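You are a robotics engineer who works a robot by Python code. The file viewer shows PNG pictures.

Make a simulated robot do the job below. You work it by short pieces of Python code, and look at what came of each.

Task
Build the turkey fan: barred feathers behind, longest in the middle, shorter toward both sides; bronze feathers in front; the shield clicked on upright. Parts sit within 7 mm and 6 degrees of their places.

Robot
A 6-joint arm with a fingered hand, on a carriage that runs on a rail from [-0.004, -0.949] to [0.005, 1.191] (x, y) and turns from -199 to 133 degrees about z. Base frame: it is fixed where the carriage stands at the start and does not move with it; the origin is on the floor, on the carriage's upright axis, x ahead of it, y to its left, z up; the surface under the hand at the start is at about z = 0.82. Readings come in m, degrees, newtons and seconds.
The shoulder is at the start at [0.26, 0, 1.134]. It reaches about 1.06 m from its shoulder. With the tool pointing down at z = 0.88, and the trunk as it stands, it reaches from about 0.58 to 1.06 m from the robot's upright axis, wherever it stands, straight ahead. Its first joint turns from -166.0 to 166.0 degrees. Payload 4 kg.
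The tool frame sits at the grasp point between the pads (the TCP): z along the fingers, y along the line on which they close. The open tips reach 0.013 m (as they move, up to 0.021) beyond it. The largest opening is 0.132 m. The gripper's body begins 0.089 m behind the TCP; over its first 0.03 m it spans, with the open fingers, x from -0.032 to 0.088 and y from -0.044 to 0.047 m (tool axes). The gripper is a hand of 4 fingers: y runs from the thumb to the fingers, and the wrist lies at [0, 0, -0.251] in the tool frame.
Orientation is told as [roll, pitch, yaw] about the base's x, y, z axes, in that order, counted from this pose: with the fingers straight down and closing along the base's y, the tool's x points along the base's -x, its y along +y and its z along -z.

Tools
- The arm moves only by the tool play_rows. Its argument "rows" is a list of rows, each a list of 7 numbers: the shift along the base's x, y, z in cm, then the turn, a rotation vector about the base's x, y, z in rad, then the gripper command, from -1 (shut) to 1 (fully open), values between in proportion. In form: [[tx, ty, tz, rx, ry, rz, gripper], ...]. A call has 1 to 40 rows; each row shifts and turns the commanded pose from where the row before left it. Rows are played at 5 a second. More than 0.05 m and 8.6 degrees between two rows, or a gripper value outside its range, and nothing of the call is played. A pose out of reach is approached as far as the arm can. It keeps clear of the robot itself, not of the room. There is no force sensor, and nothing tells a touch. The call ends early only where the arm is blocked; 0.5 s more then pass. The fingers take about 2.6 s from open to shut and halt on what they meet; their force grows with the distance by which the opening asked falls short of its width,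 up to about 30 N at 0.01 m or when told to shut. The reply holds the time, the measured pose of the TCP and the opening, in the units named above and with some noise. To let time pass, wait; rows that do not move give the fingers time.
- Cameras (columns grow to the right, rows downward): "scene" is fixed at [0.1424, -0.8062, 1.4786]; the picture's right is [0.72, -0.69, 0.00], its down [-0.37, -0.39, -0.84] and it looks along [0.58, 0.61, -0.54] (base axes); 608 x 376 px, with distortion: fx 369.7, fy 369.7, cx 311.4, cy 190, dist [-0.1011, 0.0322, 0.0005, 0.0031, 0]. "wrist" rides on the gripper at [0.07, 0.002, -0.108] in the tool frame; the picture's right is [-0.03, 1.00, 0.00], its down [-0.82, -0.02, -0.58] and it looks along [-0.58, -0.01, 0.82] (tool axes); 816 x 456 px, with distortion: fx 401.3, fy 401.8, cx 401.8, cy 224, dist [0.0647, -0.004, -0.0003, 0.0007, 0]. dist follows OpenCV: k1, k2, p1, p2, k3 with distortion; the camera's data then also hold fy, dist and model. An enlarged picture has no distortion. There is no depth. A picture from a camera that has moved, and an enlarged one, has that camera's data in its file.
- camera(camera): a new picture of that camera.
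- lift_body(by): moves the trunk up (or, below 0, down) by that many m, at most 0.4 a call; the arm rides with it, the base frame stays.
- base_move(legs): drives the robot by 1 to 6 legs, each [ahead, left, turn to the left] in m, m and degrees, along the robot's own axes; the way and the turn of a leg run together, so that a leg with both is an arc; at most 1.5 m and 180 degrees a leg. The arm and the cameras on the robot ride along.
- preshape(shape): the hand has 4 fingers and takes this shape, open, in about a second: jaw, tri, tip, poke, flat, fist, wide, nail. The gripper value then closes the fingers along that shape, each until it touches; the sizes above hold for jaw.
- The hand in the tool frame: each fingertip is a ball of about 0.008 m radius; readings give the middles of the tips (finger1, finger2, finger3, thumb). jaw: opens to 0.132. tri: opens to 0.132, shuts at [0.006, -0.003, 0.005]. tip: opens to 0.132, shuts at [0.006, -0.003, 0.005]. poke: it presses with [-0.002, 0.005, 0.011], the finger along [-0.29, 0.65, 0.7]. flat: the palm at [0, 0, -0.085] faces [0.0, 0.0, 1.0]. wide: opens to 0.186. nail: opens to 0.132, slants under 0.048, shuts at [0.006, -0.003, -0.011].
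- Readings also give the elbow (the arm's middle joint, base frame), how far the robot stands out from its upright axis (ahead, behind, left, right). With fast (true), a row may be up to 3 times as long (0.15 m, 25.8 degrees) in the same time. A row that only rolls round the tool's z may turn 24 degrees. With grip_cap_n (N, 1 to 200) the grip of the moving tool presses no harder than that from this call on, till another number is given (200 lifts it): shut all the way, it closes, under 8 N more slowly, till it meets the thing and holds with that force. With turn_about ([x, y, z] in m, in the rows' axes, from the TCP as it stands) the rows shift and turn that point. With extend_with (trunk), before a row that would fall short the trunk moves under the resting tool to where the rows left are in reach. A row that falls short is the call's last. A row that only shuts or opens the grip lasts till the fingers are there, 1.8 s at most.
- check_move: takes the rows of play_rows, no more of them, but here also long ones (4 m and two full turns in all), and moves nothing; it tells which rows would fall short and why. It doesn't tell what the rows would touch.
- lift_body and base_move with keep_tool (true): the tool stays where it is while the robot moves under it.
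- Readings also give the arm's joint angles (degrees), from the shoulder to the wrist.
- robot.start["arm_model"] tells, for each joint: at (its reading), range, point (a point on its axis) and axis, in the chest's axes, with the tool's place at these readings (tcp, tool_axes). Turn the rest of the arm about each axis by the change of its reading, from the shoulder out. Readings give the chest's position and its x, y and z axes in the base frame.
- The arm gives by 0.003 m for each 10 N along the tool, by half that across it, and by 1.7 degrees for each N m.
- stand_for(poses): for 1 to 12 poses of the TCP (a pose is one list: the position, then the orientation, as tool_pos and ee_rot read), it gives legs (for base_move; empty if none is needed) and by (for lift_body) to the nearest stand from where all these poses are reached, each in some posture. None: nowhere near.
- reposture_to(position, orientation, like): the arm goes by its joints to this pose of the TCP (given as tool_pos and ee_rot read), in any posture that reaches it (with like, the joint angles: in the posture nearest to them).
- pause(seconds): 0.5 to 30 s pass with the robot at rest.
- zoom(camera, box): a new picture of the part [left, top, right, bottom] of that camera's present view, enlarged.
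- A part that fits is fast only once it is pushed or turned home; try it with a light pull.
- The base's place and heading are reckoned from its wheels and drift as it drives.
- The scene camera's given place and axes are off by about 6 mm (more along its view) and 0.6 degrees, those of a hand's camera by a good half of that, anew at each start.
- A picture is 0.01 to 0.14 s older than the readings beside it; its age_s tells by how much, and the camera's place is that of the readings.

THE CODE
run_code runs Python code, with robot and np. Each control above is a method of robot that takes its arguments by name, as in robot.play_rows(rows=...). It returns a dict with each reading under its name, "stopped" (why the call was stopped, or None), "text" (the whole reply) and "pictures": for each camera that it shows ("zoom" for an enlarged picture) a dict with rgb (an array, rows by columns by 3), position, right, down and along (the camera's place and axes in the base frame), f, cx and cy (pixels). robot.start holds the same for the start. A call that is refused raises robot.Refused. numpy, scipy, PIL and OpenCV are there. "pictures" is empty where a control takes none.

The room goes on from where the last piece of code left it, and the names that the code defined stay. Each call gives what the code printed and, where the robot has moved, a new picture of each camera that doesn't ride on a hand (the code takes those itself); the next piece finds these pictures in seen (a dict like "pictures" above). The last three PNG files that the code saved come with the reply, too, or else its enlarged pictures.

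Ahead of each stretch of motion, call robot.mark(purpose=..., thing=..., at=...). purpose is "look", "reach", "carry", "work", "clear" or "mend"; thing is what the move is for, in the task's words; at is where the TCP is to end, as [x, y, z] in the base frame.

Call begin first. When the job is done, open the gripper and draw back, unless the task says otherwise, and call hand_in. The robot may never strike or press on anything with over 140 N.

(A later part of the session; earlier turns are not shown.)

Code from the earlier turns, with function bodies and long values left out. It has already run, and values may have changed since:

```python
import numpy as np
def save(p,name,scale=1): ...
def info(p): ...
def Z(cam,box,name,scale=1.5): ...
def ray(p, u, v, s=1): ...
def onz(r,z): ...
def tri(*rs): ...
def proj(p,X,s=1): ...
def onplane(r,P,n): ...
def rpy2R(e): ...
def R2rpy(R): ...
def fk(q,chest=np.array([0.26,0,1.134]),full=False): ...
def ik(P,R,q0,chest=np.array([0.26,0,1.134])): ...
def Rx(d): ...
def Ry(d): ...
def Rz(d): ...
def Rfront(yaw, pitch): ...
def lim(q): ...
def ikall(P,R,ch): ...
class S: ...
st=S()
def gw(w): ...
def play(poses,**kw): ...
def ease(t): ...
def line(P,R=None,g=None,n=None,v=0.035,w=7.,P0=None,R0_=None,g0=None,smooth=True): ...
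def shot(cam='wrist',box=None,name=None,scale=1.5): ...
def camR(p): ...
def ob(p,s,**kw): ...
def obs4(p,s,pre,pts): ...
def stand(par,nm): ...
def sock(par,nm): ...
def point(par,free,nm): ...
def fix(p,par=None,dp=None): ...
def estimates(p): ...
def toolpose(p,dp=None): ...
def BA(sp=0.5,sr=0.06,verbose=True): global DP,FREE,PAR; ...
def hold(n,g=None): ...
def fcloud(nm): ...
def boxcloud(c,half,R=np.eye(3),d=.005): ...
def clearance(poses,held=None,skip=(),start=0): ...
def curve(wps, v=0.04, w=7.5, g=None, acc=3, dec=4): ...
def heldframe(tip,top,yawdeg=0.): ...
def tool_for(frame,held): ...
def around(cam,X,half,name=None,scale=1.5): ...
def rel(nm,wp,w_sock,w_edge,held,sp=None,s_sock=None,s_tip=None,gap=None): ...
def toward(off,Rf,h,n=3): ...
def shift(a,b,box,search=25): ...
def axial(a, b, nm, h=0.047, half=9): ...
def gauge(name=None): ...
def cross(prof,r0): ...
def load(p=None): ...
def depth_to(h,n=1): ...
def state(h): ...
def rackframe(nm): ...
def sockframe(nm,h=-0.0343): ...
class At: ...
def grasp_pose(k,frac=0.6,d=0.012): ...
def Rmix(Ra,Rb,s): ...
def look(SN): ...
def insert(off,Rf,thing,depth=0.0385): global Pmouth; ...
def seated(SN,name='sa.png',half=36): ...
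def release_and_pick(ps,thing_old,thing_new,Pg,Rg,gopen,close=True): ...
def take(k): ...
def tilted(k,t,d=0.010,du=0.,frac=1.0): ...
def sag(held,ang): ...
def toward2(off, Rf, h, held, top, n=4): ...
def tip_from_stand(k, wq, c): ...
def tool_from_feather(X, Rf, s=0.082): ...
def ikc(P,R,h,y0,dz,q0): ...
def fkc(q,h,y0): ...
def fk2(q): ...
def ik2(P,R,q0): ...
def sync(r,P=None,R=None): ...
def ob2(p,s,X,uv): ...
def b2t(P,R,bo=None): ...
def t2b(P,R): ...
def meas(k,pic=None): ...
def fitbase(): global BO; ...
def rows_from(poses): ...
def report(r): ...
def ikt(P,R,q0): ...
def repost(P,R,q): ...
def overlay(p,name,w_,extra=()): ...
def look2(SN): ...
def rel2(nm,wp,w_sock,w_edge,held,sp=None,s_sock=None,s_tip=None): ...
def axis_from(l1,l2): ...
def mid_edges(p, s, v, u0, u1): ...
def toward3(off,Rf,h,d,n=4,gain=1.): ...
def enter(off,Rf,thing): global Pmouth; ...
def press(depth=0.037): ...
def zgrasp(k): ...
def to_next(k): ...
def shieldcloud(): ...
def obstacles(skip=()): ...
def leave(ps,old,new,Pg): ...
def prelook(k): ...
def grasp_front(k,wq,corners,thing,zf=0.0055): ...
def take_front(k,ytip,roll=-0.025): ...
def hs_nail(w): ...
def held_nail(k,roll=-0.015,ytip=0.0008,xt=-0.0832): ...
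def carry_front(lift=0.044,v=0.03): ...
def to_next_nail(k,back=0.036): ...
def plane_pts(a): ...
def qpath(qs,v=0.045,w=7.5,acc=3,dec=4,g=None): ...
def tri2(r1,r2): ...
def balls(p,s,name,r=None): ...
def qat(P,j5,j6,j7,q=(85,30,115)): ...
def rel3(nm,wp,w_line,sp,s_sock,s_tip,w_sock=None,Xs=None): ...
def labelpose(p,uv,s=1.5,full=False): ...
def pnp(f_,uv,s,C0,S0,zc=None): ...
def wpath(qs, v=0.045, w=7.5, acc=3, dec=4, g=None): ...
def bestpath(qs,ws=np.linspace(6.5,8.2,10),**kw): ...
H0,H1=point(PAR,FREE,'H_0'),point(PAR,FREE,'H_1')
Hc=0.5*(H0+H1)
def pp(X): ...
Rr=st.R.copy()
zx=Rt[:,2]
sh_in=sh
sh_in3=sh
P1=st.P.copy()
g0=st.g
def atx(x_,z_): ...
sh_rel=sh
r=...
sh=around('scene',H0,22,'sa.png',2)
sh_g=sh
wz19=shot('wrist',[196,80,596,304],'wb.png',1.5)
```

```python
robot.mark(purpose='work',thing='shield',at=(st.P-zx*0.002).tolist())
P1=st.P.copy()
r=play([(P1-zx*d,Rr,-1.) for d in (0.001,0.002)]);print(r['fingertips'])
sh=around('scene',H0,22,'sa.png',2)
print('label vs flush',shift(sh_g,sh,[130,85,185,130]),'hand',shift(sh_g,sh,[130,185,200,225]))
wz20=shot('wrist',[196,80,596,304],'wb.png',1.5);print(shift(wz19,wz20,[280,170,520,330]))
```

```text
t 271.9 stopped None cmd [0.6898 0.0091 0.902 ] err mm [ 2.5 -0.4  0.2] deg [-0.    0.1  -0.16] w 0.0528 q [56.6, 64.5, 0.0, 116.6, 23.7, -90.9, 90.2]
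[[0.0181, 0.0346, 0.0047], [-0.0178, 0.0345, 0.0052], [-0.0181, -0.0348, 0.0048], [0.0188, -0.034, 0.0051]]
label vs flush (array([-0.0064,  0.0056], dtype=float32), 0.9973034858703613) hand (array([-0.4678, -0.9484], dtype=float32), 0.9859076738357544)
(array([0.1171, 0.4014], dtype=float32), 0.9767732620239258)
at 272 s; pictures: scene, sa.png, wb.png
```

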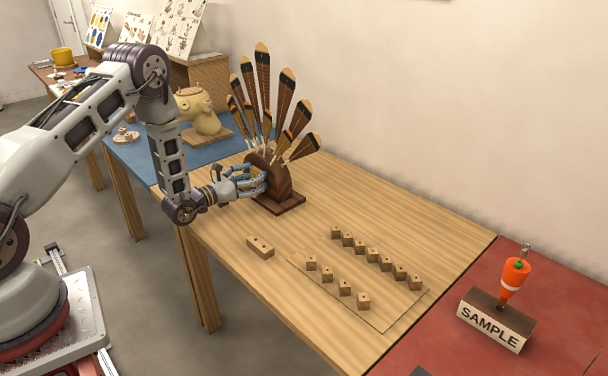

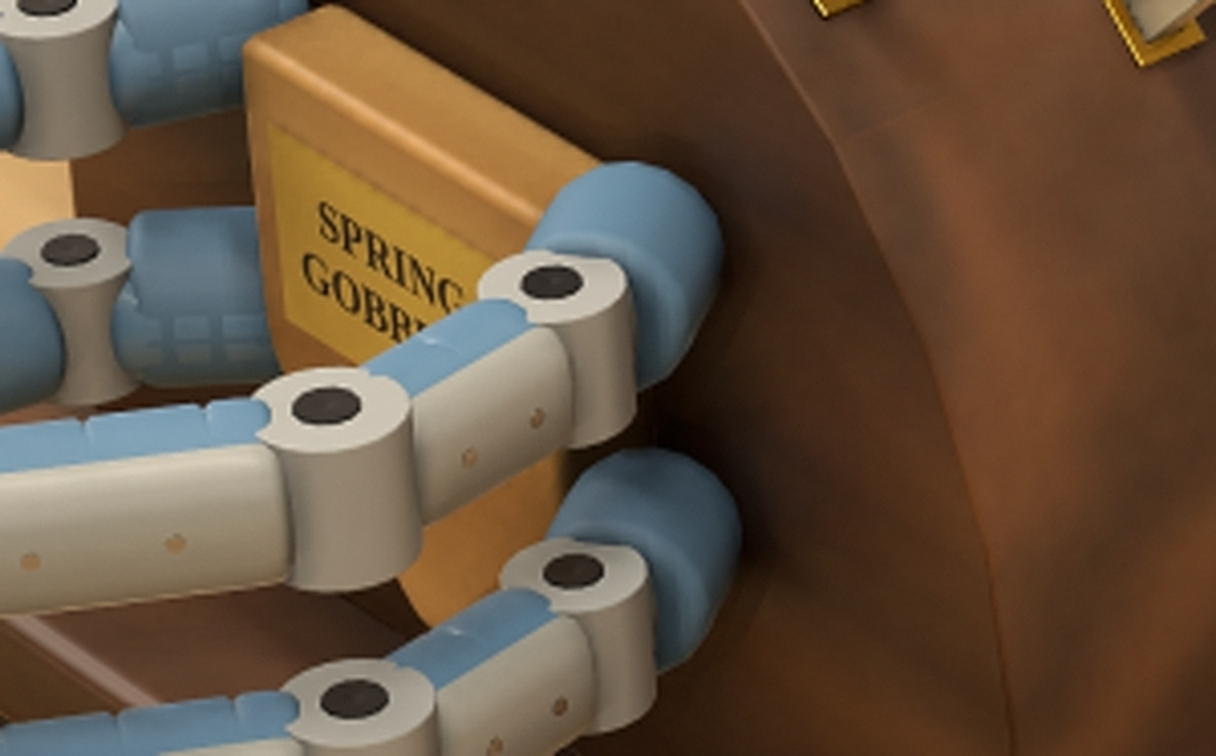

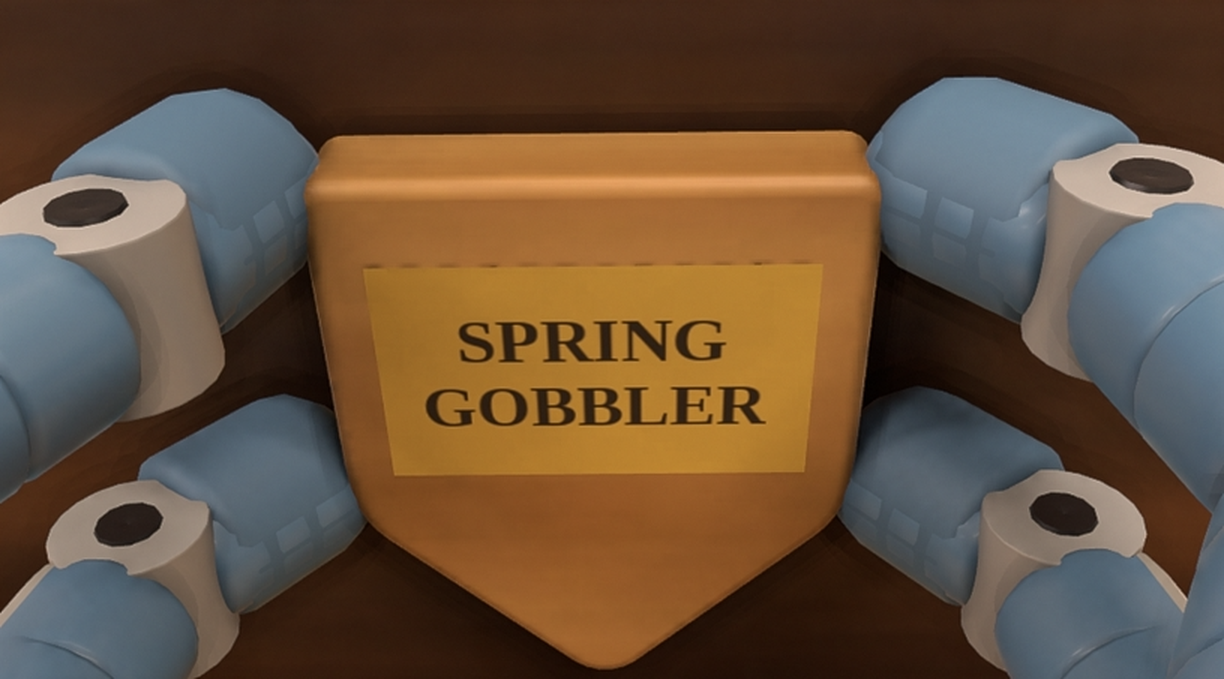

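```python
Pe=np.array([0.585,st.P[1],0.985])
robot.mark(purpose='clear',thing='shield',at=Pe.tolist())
r=play([(st.P.copy(),Rr,gw(0.078))],grip_cap_n=200);print(r['fingertips'])
ps=curve([(st.P+[-0.035,0,0.003],Rr),(Pe,Rr)],v=0.035,g=lambda s:gw(0.078) if s<0.3 else 1.0)
q=st.last['joint angles'];print(ikt(Pe,Rr,q));clearance(ps,start=2)
if min(abs(t[1]) for t in r['fingertips'])>0.0395:
    r=play(ps);print(r['width'])
wf=shot('wrist',None,'wb.png',1.5)
sf=shot('scene',[120,30,430,222],'sa.png',2)
sg=around('scene',sockframe('F_1',0.0)[0]+[0,0,-0.015],62,'sb.png',2)
```

```text
t 273.3 stopped None cmd [0.6898 0.0091 0.902 ] err mm [1.  0.2 0.2] deg [-0.09  0.09 -0.05] w 0.0771 q [56.5, 64.5, 0.0, 116.8, 23.7, -91.1, 90.2]
[[0.0178, 0.0456, 0.0049], [-0.0175, 0.0474, 0.007], [-0.018, -0.0457, 0.0052], [0.0193, -0.047, 0.0045]]
(array([ 49.4,  52. ,   0. , 137.4,  31.1, -98.1,  94.6]), 0.0)
8 rows; [(('hand', 'table'), 24, 2), (('hand', 'mount'), 35, 2)]
t 275.4 stopped None cmd [0.585  0.0091 0.985 ] err mm [ 0.6  0.8 -0. ] deg [-0.01  0.08 -0.02] w 0.132 q [49.3, 51.9, 0.0, 137.3, 31.2, -97.8, 94.5]
0.132
at 275 s; pictures: scene, wb.png, sa.png, sb.png
```

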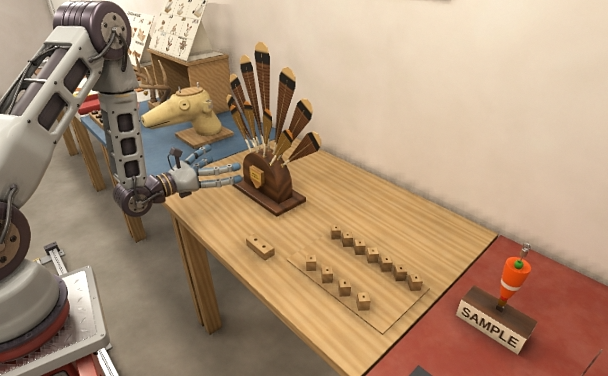

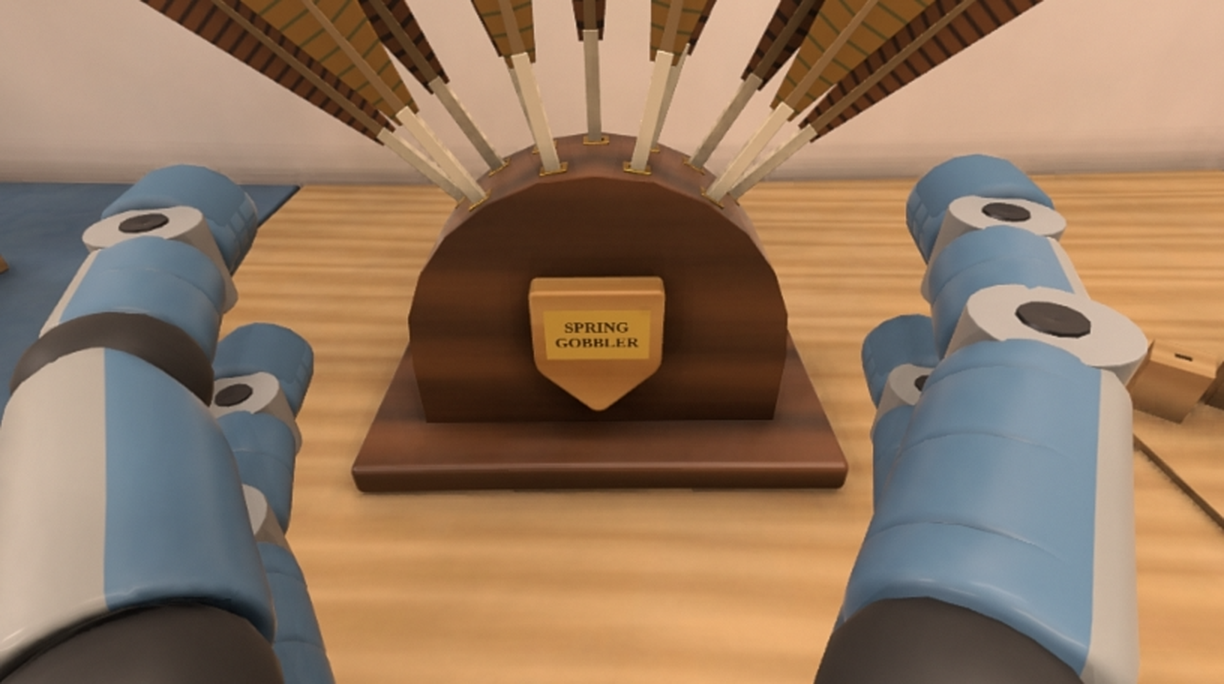

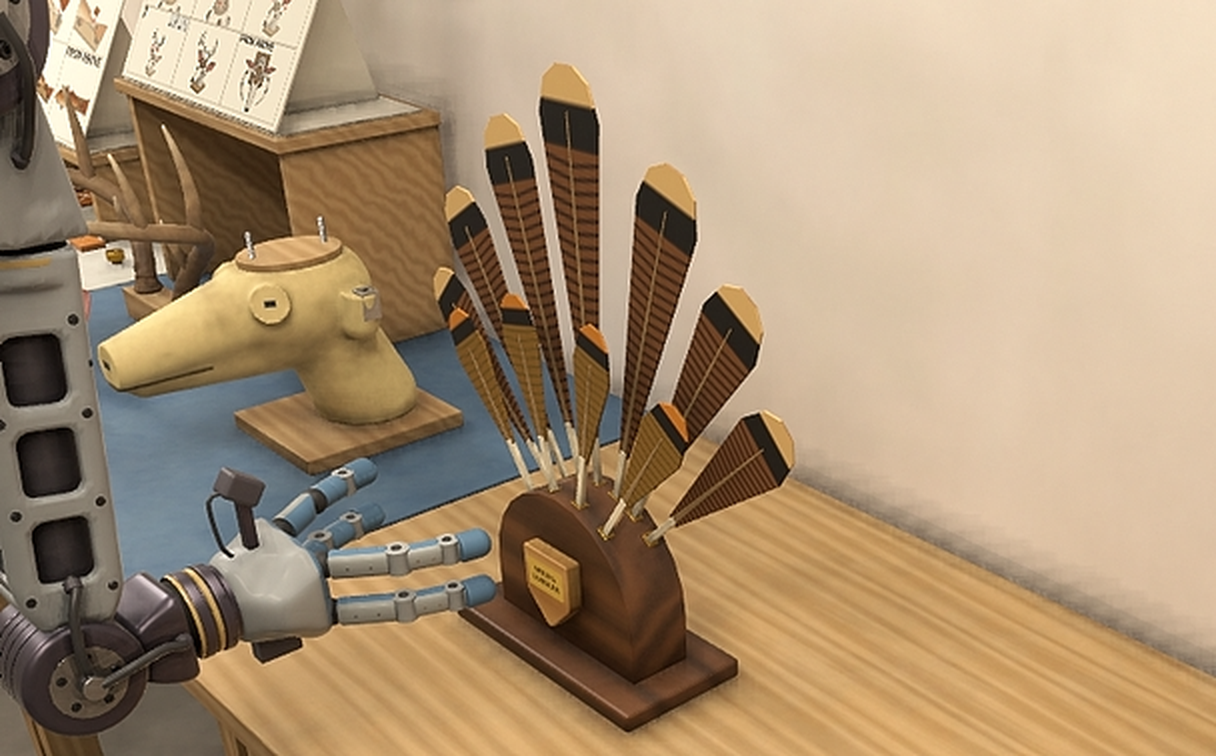

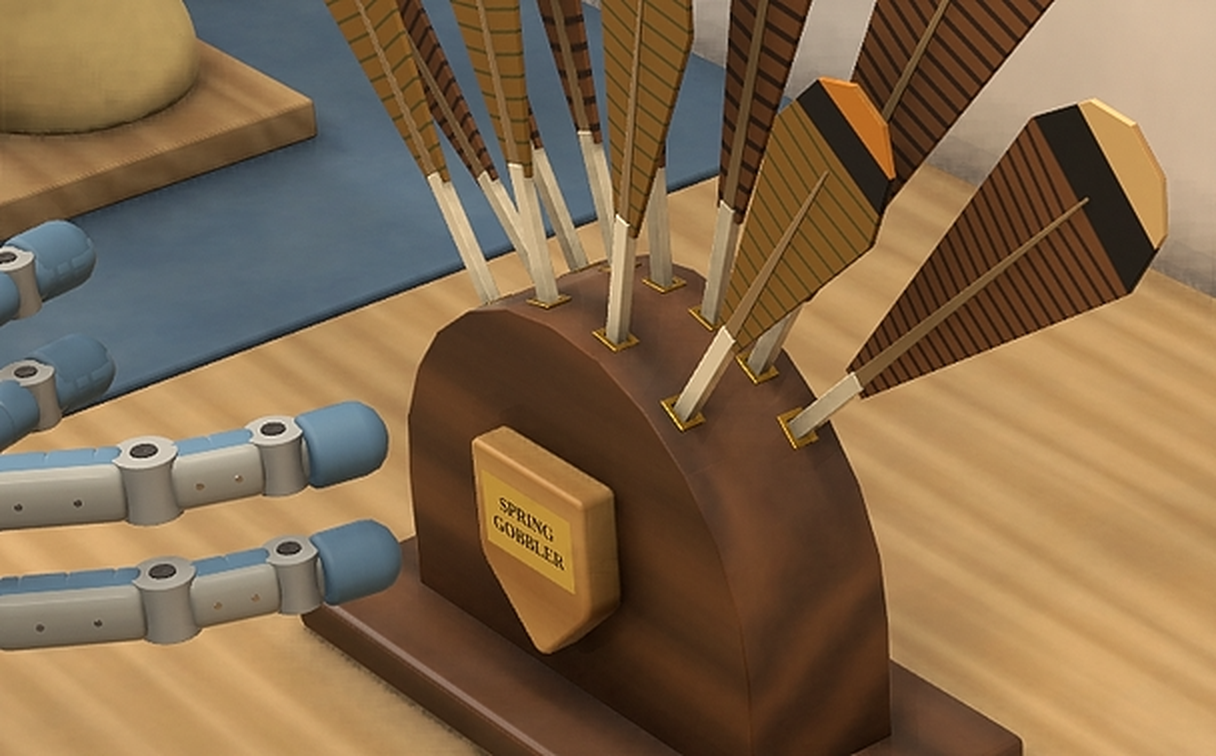

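```python
fw=fix(wf);fs_=fix(sf)
qt={'S_6':(383,134),'F_3':(404,113),'S_5':(436,83),'S_4':(508,62),'F_2':(519,57),'S_3':(590,33),'F_1':(664,55),'S_2':(685,48),'S_1':(753,79),'F_0':(785,108),'S_0':(808,130)}
tp={'S_6':(442,268),'S_5':(457,186),'S_4':(501,114),'S_3':(558,63),'S_2':(666,164),'S_1':(735,287),'S_0':(778,417),'F_3':(458,309),'F_2':(512,294),'F_1':(590,326),'F_0':(673,406)}
for nm in ['S_%d'%i for i in range(7)]+['F_%d'%i for i in range(4)]:
    X,Rf=sockframe(nm,0);a=Rf.T@(onplane(ray(fw,*qt[nm],1.5),X+Rf[:,1]*0.002,Rf[:,1])-X)*1e3
    b=Rf.T@(onplane(ray(fs_,*tp[nm],2),X,Rf[:,1])-X)*1e3
    print(nm,'quill end u,s',a[[0,2]].round(1),'top u,s',b[[0,2]].round(0),'lean',np.degrees(np.arctan2(b[0],b[2]+17)).round(1))
wl=around('wrist',Hc+[-0.014,0,0],70,'wb.png')
sl=around('scene',H0,22,None,2);print('shield vs flush',shift(sh_rel,sl,[270,75,335,135]))
```

```text
S_0 quill end u,s [-0.8 42.1] top u,s [  5. 205.] lean 1.4
S_1 quill end u,s [-0.6 42.5] top u,s [  4. 243.] lean 1.0
S_2 quill end u,s [-3.1 42.1] top u,s [ -0. 280.] lean -0.0
S_3 quill end u,s [ 1.7 42.8] top u,s [ 17. 314.] lean 3.0
S_4 quill end u,s [ 3.2 37.5] top u,s [ -3. 280.] lean -0.5
S_5 quill end u,s [ 1.4 42.5] top u,s [ -2. 245.] lean -0.5
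S_6 quill end u,s [ 1.3 42.5] top u,s [ -8. 206.] lean -2.2
F_0 quill end u,s [-0.6 43.2] top u,s [  1. 157.] lean 0.2
F_1 quill end u,s [-0.4 43.2] top u,s [  2. 154.] lean 0.7
F_2 quill end u,s [ 1.9 43.3] top u,s [  5. 155.] lean 1.7
F_3 quill end u,s [ 1.  42.8] top u,s [ -2. 155.] lean -0.8
shield vs flush (array([-0.001 ,  0.1245], dtype=float32), 0.9844295382499695)
at 275 s; pictures: wb.png
```

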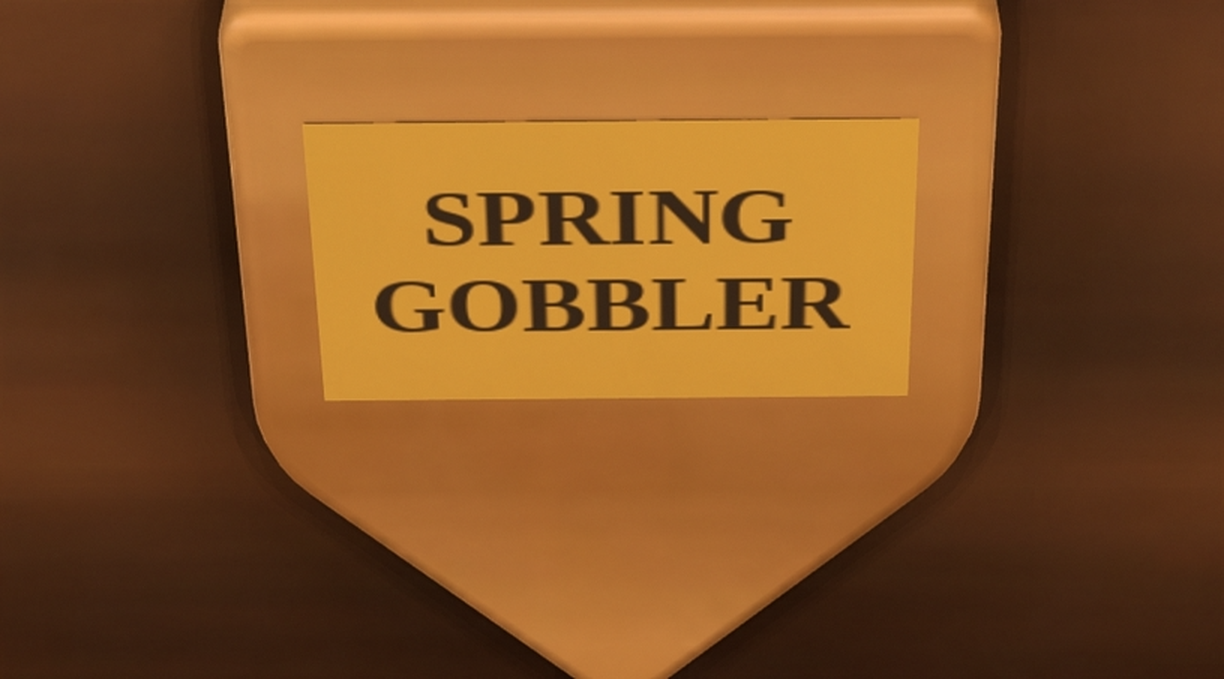

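Request:
hand_in()

```text
Handed in.
```

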